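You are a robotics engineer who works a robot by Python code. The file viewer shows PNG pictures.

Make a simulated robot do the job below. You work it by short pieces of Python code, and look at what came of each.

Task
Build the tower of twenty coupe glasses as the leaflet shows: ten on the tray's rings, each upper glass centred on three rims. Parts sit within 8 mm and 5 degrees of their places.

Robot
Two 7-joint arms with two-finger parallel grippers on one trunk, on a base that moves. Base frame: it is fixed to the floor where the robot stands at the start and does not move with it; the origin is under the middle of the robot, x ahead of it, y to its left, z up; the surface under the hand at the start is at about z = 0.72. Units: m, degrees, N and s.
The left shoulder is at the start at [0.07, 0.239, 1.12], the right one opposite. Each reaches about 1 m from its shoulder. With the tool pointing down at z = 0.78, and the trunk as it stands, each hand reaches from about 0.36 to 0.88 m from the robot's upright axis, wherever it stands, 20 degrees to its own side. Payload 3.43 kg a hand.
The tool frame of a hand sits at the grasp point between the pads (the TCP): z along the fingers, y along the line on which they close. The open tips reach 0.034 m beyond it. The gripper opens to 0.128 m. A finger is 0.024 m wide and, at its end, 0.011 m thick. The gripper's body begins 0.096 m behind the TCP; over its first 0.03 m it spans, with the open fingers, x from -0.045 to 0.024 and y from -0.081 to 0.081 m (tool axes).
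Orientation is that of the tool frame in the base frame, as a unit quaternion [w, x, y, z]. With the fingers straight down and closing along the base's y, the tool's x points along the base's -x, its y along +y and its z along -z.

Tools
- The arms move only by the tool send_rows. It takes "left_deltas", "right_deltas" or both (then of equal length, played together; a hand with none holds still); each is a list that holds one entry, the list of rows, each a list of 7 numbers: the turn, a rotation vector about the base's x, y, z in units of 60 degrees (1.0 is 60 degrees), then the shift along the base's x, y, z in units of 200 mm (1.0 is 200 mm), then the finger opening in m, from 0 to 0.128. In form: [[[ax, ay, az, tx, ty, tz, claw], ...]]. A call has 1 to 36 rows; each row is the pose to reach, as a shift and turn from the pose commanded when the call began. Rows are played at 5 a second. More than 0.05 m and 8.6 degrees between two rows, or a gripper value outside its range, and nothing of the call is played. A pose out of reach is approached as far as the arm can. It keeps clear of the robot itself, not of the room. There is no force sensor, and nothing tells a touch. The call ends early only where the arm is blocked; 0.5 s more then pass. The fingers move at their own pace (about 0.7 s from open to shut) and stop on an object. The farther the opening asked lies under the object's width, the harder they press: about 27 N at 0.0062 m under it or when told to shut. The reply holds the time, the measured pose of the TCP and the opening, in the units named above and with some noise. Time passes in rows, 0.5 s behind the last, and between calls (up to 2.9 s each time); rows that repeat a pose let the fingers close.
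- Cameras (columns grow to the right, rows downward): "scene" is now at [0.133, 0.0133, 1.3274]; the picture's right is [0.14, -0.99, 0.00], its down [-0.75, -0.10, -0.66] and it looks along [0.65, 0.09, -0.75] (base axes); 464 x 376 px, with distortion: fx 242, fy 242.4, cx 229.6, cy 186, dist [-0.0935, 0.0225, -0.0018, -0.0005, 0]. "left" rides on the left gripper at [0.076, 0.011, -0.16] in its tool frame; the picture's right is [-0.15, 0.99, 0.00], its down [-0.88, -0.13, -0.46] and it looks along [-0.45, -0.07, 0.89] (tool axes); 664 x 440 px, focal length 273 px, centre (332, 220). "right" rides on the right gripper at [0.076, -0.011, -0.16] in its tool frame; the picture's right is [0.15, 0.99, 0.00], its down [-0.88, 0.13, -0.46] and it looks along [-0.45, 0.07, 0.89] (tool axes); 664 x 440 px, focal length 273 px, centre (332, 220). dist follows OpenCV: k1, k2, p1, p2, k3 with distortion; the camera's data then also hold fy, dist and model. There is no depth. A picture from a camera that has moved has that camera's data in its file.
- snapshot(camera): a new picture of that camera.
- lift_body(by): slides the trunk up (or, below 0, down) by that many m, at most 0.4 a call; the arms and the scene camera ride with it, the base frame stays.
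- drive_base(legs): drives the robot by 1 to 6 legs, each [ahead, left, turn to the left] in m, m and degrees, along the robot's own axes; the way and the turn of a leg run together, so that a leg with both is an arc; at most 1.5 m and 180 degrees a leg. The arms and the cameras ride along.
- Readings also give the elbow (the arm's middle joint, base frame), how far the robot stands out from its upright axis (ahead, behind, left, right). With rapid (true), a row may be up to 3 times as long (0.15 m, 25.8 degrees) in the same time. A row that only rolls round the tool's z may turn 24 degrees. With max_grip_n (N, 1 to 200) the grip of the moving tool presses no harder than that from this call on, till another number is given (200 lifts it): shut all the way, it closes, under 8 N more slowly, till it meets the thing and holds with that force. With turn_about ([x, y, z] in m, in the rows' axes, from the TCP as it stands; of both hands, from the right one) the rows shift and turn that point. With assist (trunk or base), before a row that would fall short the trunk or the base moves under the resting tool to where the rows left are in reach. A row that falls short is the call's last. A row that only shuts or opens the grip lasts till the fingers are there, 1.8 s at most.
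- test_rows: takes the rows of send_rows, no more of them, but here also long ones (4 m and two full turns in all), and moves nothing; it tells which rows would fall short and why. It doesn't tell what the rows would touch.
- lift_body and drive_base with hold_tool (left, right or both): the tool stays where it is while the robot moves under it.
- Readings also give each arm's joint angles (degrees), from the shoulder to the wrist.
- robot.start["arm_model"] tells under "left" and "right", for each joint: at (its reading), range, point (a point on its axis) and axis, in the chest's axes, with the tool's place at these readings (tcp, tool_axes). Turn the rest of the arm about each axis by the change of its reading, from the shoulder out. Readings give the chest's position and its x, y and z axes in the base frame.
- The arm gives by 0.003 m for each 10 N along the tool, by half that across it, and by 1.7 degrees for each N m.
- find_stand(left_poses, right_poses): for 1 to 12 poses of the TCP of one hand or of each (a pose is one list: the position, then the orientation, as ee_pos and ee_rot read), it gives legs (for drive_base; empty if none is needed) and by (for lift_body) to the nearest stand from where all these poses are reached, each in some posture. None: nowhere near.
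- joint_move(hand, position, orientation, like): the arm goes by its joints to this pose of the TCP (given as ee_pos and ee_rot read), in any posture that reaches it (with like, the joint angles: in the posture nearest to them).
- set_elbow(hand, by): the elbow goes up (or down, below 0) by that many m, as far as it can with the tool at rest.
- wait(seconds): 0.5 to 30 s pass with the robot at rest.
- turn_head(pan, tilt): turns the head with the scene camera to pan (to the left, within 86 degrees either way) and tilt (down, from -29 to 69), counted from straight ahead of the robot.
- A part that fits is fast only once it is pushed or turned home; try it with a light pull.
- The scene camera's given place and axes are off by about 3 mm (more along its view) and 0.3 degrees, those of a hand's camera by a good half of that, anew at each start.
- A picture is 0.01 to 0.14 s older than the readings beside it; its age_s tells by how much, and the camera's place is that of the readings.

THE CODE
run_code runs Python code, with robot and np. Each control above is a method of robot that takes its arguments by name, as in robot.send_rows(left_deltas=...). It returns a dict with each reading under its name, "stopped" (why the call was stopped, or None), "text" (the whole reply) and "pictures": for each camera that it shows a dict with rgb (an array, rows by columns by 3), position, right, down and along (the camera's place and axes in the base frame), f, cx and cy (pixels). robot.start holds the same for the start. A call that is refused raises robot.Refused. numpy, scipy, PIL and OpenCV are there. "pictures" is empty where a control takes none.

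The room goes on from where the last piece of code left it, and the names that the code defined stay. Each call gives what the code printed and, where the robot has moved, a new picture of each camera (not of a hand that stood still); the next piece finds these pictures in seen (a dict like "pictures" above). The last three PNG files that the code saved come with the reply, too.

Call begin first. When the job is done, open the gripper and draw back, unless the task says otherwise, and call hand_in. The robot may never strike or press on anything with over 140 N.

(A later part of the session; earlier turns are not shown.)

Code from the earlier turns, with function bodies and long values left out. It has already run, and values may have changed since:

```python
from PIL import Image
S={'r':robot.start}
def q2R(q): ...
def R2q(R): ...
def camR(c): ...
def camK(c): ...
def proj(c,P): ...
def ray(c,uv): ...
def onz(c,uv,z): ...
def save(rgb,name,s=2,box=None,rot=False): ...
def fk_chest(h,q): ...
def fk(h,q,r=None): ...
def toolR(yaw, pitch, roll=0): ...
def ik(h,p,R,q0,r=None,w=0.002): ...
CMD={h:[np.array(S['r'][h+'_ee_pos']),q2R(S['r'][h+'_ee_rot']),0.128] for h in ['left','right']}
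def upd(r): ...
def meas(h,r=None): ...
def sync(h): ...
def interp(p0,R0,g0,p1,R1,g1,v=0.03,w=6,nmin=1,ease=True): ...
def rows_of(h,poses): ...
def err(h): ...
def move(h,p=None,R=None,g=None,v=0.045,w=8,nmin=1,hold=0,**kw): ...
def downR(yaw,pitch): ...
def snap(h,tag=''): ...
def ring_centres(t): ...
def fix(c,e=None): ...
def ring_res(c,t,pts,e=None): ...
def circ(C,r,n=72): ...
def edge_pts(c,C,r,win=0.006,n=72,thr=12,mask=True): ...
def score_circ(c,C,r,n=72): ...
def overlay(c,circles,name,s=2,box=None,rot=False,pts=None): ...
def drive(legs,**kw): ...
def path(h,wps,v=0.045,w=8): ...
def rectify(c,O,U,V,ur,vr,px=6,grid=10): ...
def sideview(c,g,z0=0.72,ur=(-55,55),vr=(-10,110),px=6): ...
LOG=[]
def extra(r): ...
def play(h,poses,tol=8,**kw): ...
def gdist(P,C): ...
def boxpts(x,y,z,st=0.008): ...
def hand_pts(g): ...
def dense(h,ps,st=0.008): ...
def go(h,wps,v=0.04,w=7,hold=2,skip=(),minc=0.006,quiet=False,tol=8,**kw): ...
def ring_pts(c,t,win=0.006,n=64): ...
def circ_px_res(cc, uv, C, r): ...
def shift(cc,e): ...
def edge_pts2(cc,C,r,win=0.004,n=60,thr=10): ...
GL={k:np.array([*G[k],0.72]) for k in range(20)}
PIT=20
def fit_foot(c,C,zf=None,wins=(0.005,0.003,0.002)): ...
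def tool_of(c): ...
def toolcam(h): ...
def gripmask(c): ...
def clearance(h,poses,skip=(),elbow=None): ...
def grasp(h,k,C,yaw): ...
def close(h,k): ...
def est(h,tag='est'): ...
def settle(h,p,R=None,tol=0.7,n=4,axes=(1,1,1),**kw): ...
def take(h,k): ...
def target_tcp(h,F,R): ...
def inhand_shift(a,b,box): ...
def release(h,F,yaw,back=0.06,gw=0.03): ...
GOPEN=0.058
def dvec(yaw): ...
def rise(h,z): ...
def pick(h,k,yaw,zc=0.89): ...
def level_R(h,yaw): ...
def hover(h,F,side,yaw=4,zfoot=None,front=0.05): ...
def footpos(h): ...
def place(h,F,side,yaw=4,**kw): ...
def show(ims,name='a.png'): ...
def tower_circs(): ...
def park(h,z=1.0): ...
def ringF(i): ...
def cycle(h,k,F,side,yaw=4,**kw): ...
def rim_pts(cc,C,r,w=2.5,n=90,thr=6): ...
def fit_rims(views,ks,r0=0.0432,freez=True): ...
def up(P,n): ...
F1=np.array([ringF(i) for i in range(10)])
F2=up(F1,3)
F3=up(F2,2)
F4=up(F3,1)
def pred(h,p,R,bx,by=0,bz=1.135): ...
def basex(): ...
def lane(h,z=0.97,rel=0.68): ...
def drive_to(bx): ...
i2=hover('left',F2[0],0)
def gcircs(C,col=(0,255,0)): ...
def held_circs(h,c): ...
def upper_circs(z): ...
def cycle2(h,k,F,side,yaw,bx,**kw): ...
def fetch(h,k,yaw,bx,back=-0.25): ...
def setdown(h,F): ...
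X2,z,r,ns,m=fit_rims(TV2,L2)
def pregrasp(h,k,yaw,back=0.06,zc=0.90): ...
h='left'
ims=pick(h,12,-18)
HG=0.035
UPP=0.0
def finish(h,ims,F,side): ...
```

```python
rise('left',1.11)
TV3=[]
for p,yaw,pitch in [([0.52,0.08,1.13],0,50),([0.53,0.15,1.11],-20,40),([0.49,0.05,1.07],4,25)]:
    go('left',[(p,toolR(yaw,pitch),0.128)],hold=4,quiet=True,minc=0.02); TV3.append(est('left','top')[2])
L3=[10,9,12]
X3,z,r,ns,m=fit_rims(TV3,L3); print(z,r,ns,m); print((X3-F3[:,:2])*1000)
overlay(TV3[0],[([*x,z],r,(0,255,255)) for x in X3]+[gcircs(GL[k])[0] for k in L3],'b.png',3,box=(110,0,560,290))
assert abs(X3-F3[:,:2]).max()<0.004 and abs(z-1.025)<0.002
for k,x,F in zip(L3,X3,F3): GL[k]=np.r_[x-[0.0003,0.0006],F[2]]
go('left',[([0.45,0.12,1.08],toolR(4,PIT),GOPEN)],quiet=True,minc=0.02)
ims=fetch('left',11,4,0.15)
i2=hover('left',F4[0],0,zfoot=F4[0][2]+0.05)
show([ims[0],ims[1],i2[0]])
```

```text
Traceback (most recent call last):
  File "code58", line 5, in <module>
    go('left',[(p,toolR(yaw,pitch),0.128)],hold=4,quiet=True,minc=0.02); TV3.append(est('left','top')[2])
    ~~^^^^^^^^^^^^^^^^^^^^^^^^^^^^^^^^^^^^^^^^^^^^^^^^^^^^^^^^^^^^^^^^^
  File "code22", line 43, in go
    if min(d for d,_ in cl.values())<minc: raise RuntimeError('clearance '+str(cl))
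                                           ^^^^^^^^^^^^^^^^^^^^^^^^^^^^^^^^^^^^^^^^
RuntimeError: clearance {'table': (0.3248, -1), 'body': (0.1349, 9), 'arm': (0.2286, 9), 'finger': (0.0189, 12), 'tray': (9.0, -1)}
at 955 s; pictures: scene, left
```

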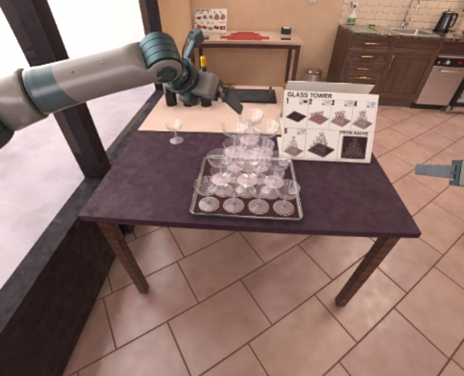

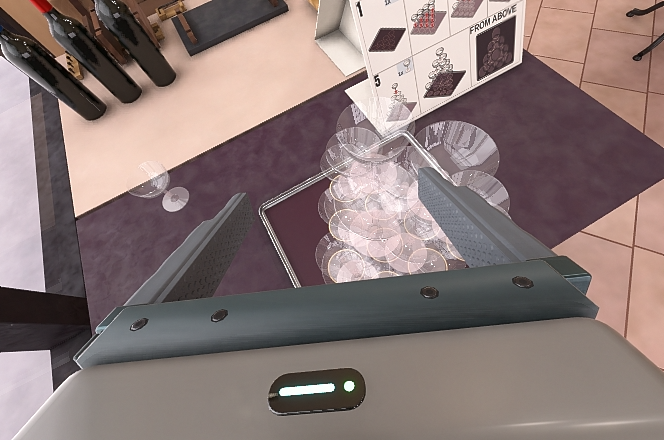

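```python
go('left',[([0.46,0.07,1.10],toolR(4,25),0.128)],hold=4,quiet=True,minc=0.03); TV3.append(est('left','top')[2])
L3=[10,9,12]
X3,z,r,ns,m=fit_rims(TV3,L3); print(z,r,ns,m); print((X3-F3[:,:2])*1000)
overlay(TV3[0],[([*x,z],r,(0,255,255)) for x in X3]+[gcircs(GL[k])[0] for k in L3],'b.png',3,box=(110,0,560,290))
assert abs(X3-F3[:,:2]).max()<0.004 and abs(z-1.025)<0.002
for k,x,F in zip(L3,X3,F3): GL[k]=np.r_[x-[0.0003,0.0006],F[2]]
go('left',[([0.45,0.12,1.09],toolR(4,PIT),GOPEN)],quiet=True,minc=0.02)
ims=fetch('left',11,4,0.15)
i2=hover('left',F4[0],0,zfoot=F4[0][2]+0.05)
show([ims[0],ims[1],i2[0]])
```

```text
1.0255086433230385 0.043076218133617394 [202, 191, 161] 0.20763171164475303
[[-0.3608  0.0302]
 [ 0.5953  1.302 ]
 [ 2.4999  0.434 ]]
base [0.1542, -0.0054, -0.7] None
pick clearance {'table': (0.0121, -1), 'body': (0.039, 11), 'arm': (0.1279, 11), 'finger': (0.2448, 0), 'tray': (0.0836, -1)} elbow [0.3766, 0.6294, 1.1037]
foot [0.9276 0.4435 0.72  ] [-0.0471 -0.8425  0.    ] 55 0.27 elbow [0.4209, 0.5895, 1.0357] [56.0, 61.2, -96.5, 95.4, -29.1, -43.8, -61.3]
at stem [ 0.5169 -0.4741 -0.4858]
width 0.0075 err (array([-1.1325,  0.5202,  0.3412]), array([-0.0959,  0.0408,  0.1307]))
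foot in tool [-32.647    0.909   11.1104]
base [-0.2563, -0.0055, 0.1] None
place clearance {'table': (0.3336, -1), 'body': (0.055, 9), 'arm': (0.1558, 9), 'finger': (0.0264, 10), 'glass': (0.015, 10), 'tray': (9.0, -1)} elbow [0.2246, 0.356, 1.2078]
hover [ 0.2363 -0.7472 -0.3038]
at 997 s; pictures: scene, right, left, b.png, a.png
```

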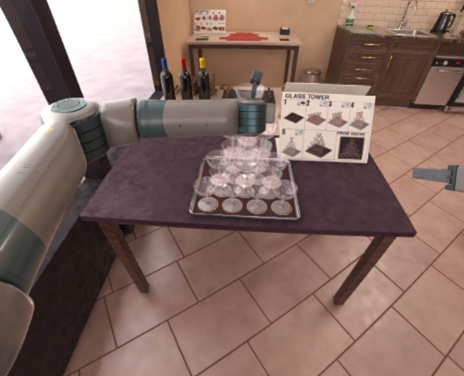

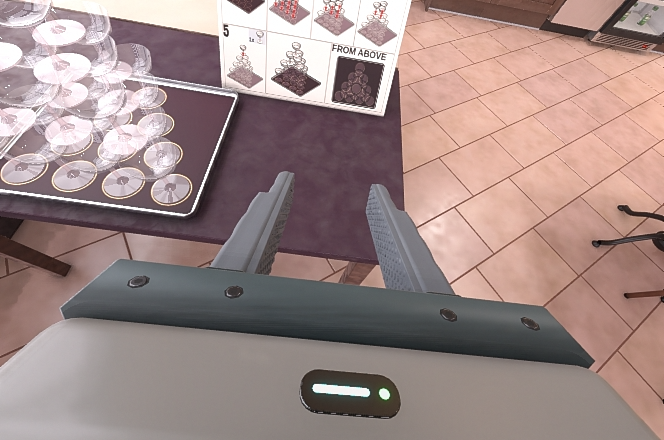

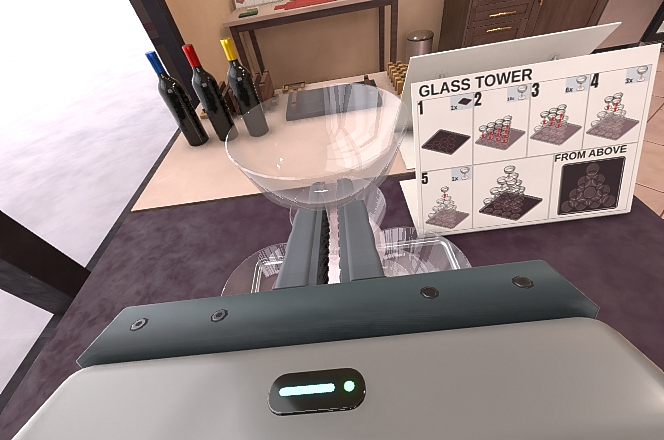

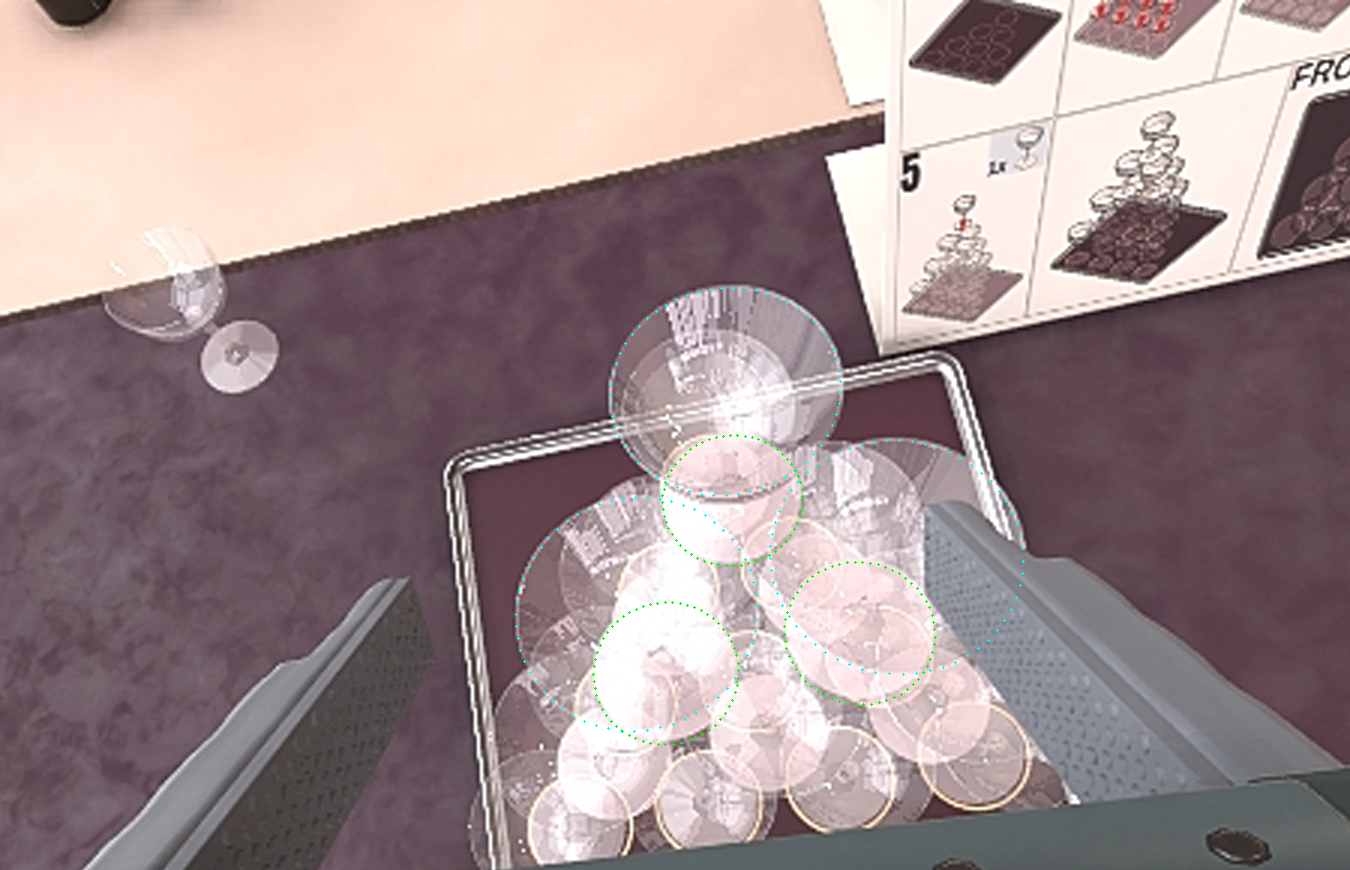

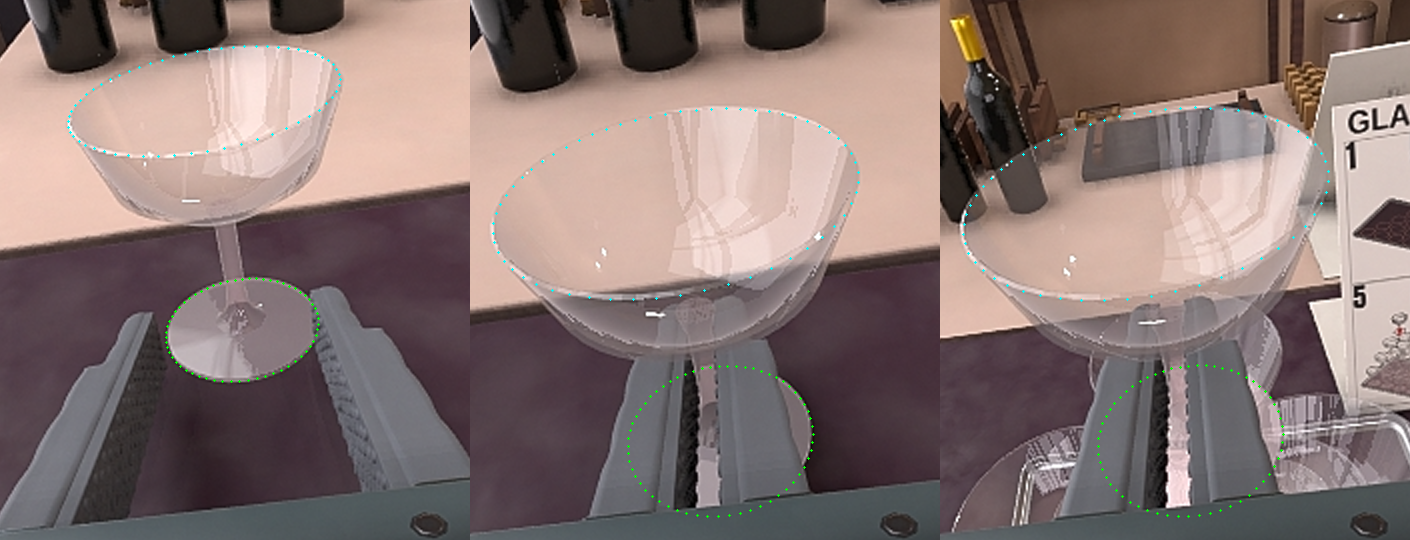

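```python
F=F4[0]+[0,0,0.0003]
f=setdown('left',F)
c=release('left',np.r_[f[:2],F4[0][2]],4)
overlay(c,upper_circs(F4[0][2]),'a.png',4,box=(170,30,500,280))
```

```text
3mm [-0.0452  0.4834 -0.1629]
 foot [ 0.5403 -0.5564  0.1378] lag -0.6
 foot [ 0.7835 -0.7606 -0.3668] lag -0.5
open 0.0255
at 1007 s; pictures: scene, left, a.png
```

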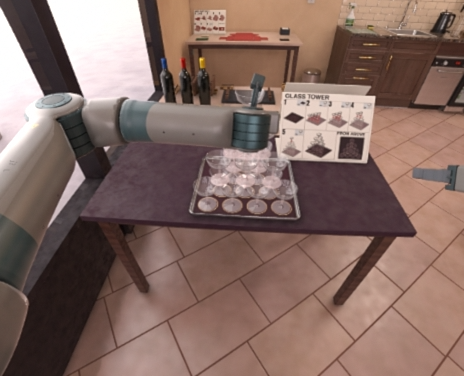

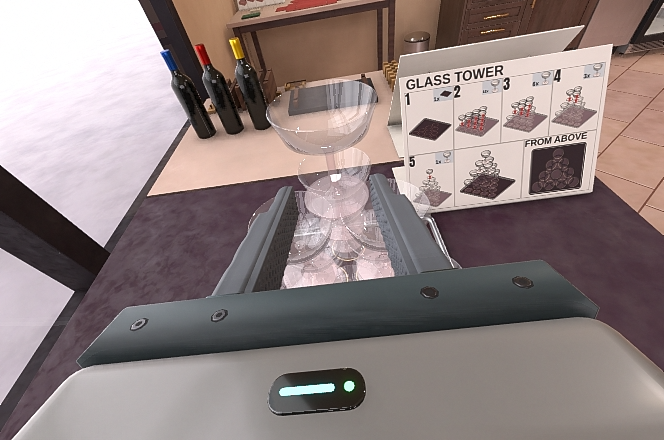

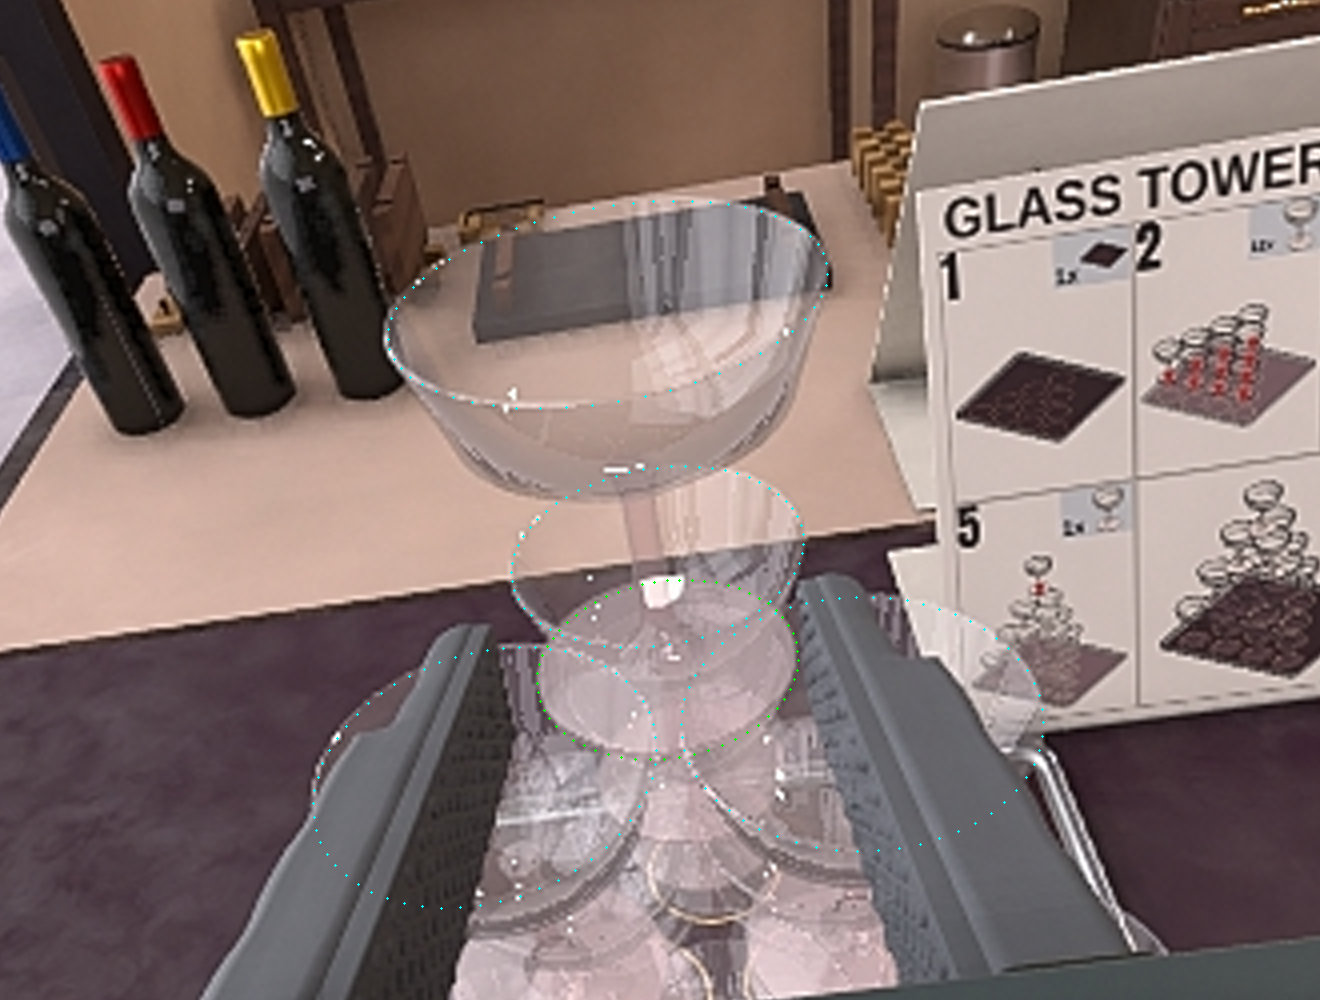

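```python
p,R,g=CMD['left']
go('left',[([0.43,p[1],p[2]+0.005],R)],v=0.025,quiet=True,minc=0.008)
go('left',[([0.42,0.36,1.03],toolR(0,15),GOPEN)],quiet=True,minc=0.03)
go('left',[([0.42,0.30,0.95],toolR(-35,5),0.128)],quiet=True,minc=0.05,hold=4)
go('right',[([0.43,-0.22,0.96],toolR(35,8),0.128)],quiet=True,minc=0.05,hold=4)
a1=est('left','fin')[2]
upd(robot.wait(seconds=25))
a2=est('left','fin')[2]; b2=est('right','fin')[2]
ideal=sum([gcircs(F) for F in np.vstack([F1,F2,F3,F4])],[])
overlay(a2,ideal,'a.png',4,box=(180,0,520,290)); overlay(b2,ideal,'b.png',4,box=(150,0,490,290))
print('change over 25 s',np.abs(a1['rgb'].astype(int)-a2['rgb'].astype(int))[:260,200:500].mean(), inhand_shift(a1,a2,(260,10,420,150)))
print(S['r']['text'])
```

```text
change over 25 s 12.758358974358975 [0.0025 0.021 ]
clock: 1042.9
left_ee_pos: [0.4222, 0.3005, 0.9487]
left_ee_rot: [0.204, 0.705, -0.222, 0.643]
left_gripper_width: 0.1281
left_joint angles: [51.8, 69.3, -74.0, 110.3, -72.9, -11.1, -35.5]
left_elbow: [-0.0396, 0.6258, 1.0651]
right_ee_pos: [0.4293, -0.2206, 0.9606]
right_ee_rot: [-0.196, 0.72, 0.228, 0.625]
right_gripper_width: 0.1276
right_joint angles: [62.5, 61.9, -83.7, 116.1, -25.0, -20.5, -81.6]
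right_elbow: [0.0218, -0.6044, 1.0665]
trunk travel left (down, up): [-0.651, 0.289]
robot x, y, heading: [-0.2563, -0.0055, 0.1]
stands out: [0.756, 0.299, 0.707, 0.677]
chest position: [-0.2518, -0.0044, 1.1692]
chest axes: [[1.0, 0.0009, -0.0033], [-0.0009, 1.0, -0.0002], [0.0033, 0.0002, 1.0]]
head pan, tilt: [7.9, 41.9]
at 1043 s; pictures: scene, right, left, a.png, b.png
```

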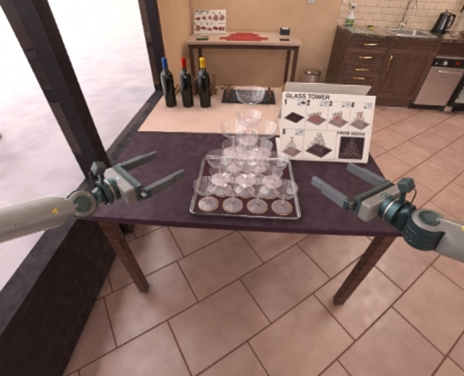

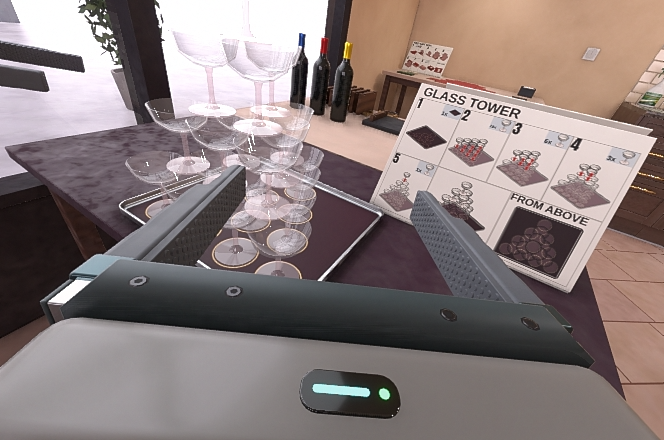

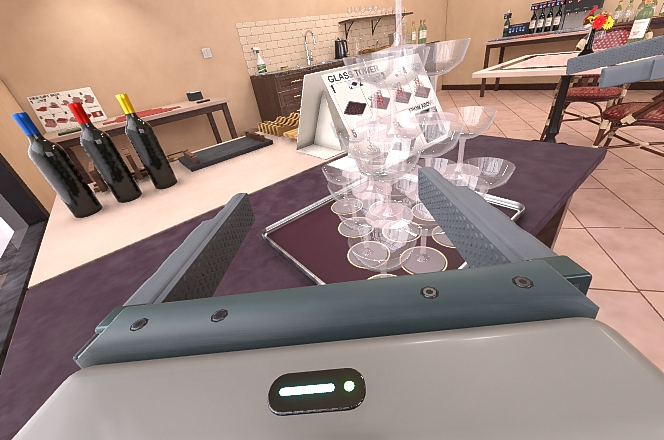

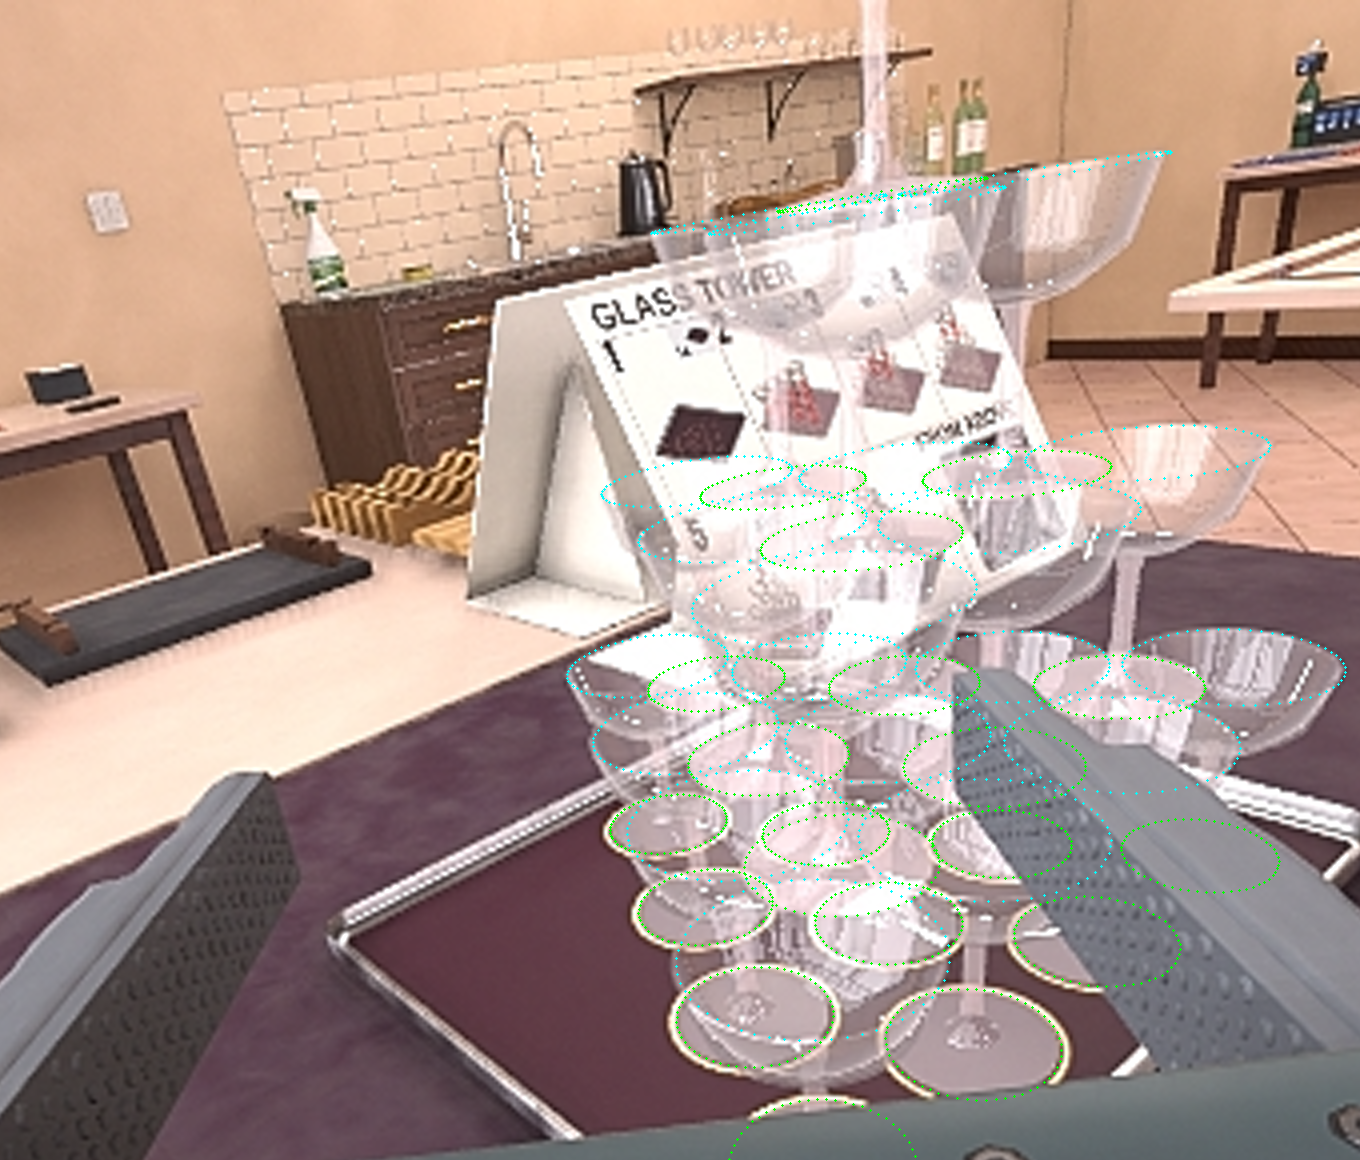

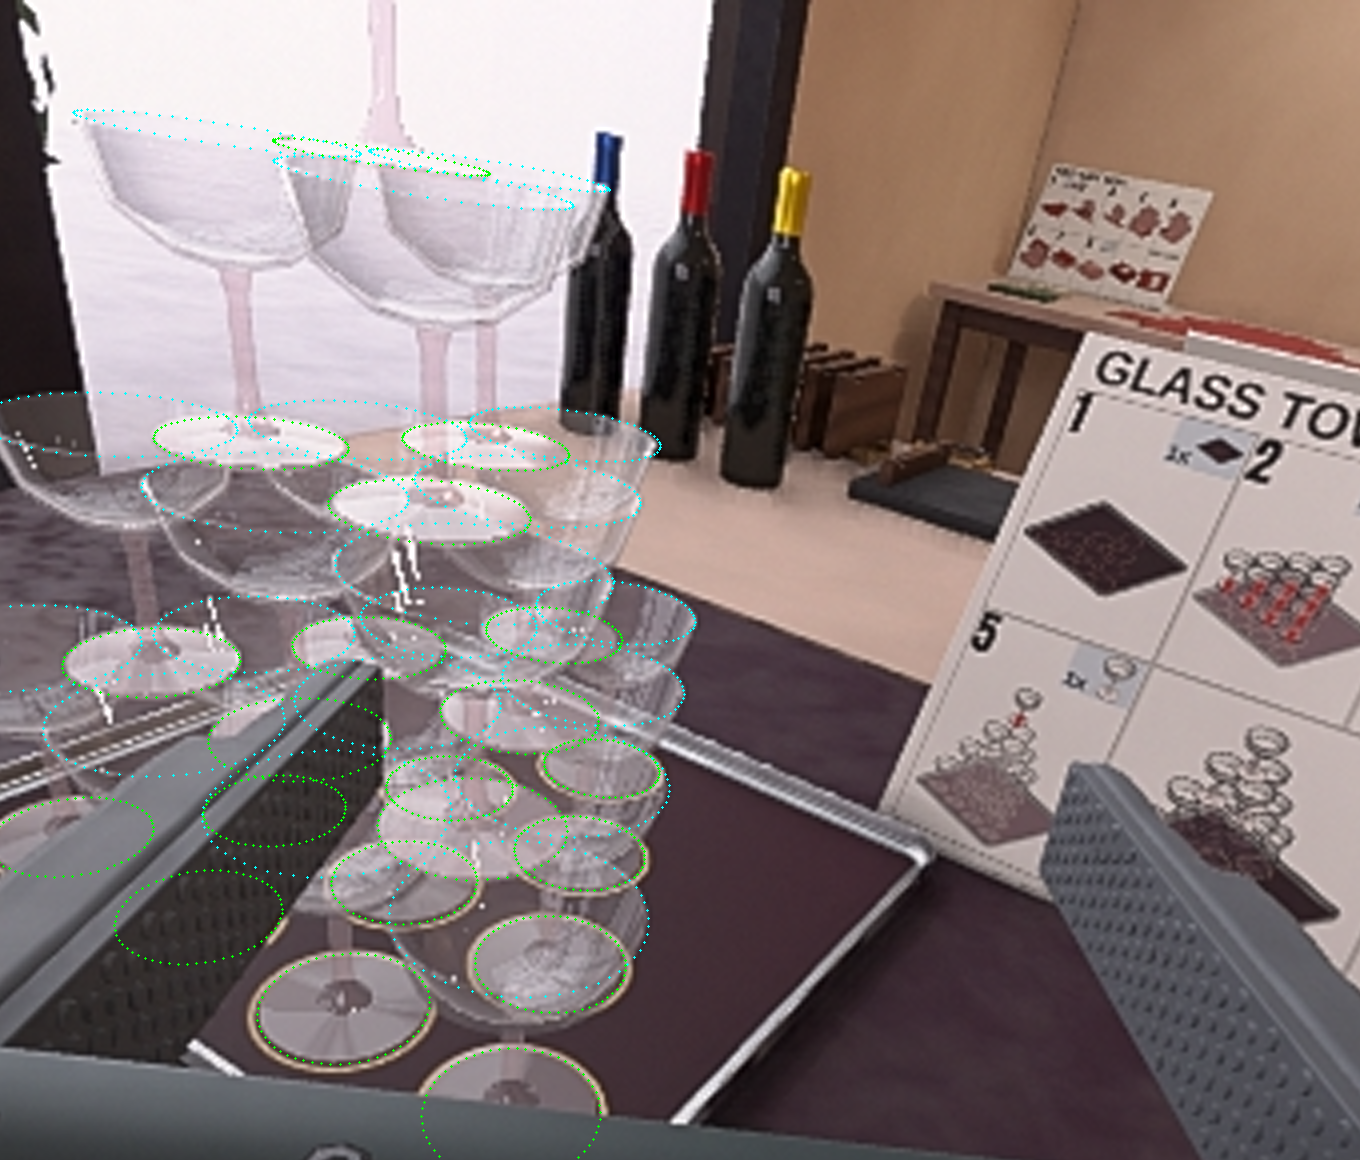

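Request:
hand_in()

```text
Handed in.
```

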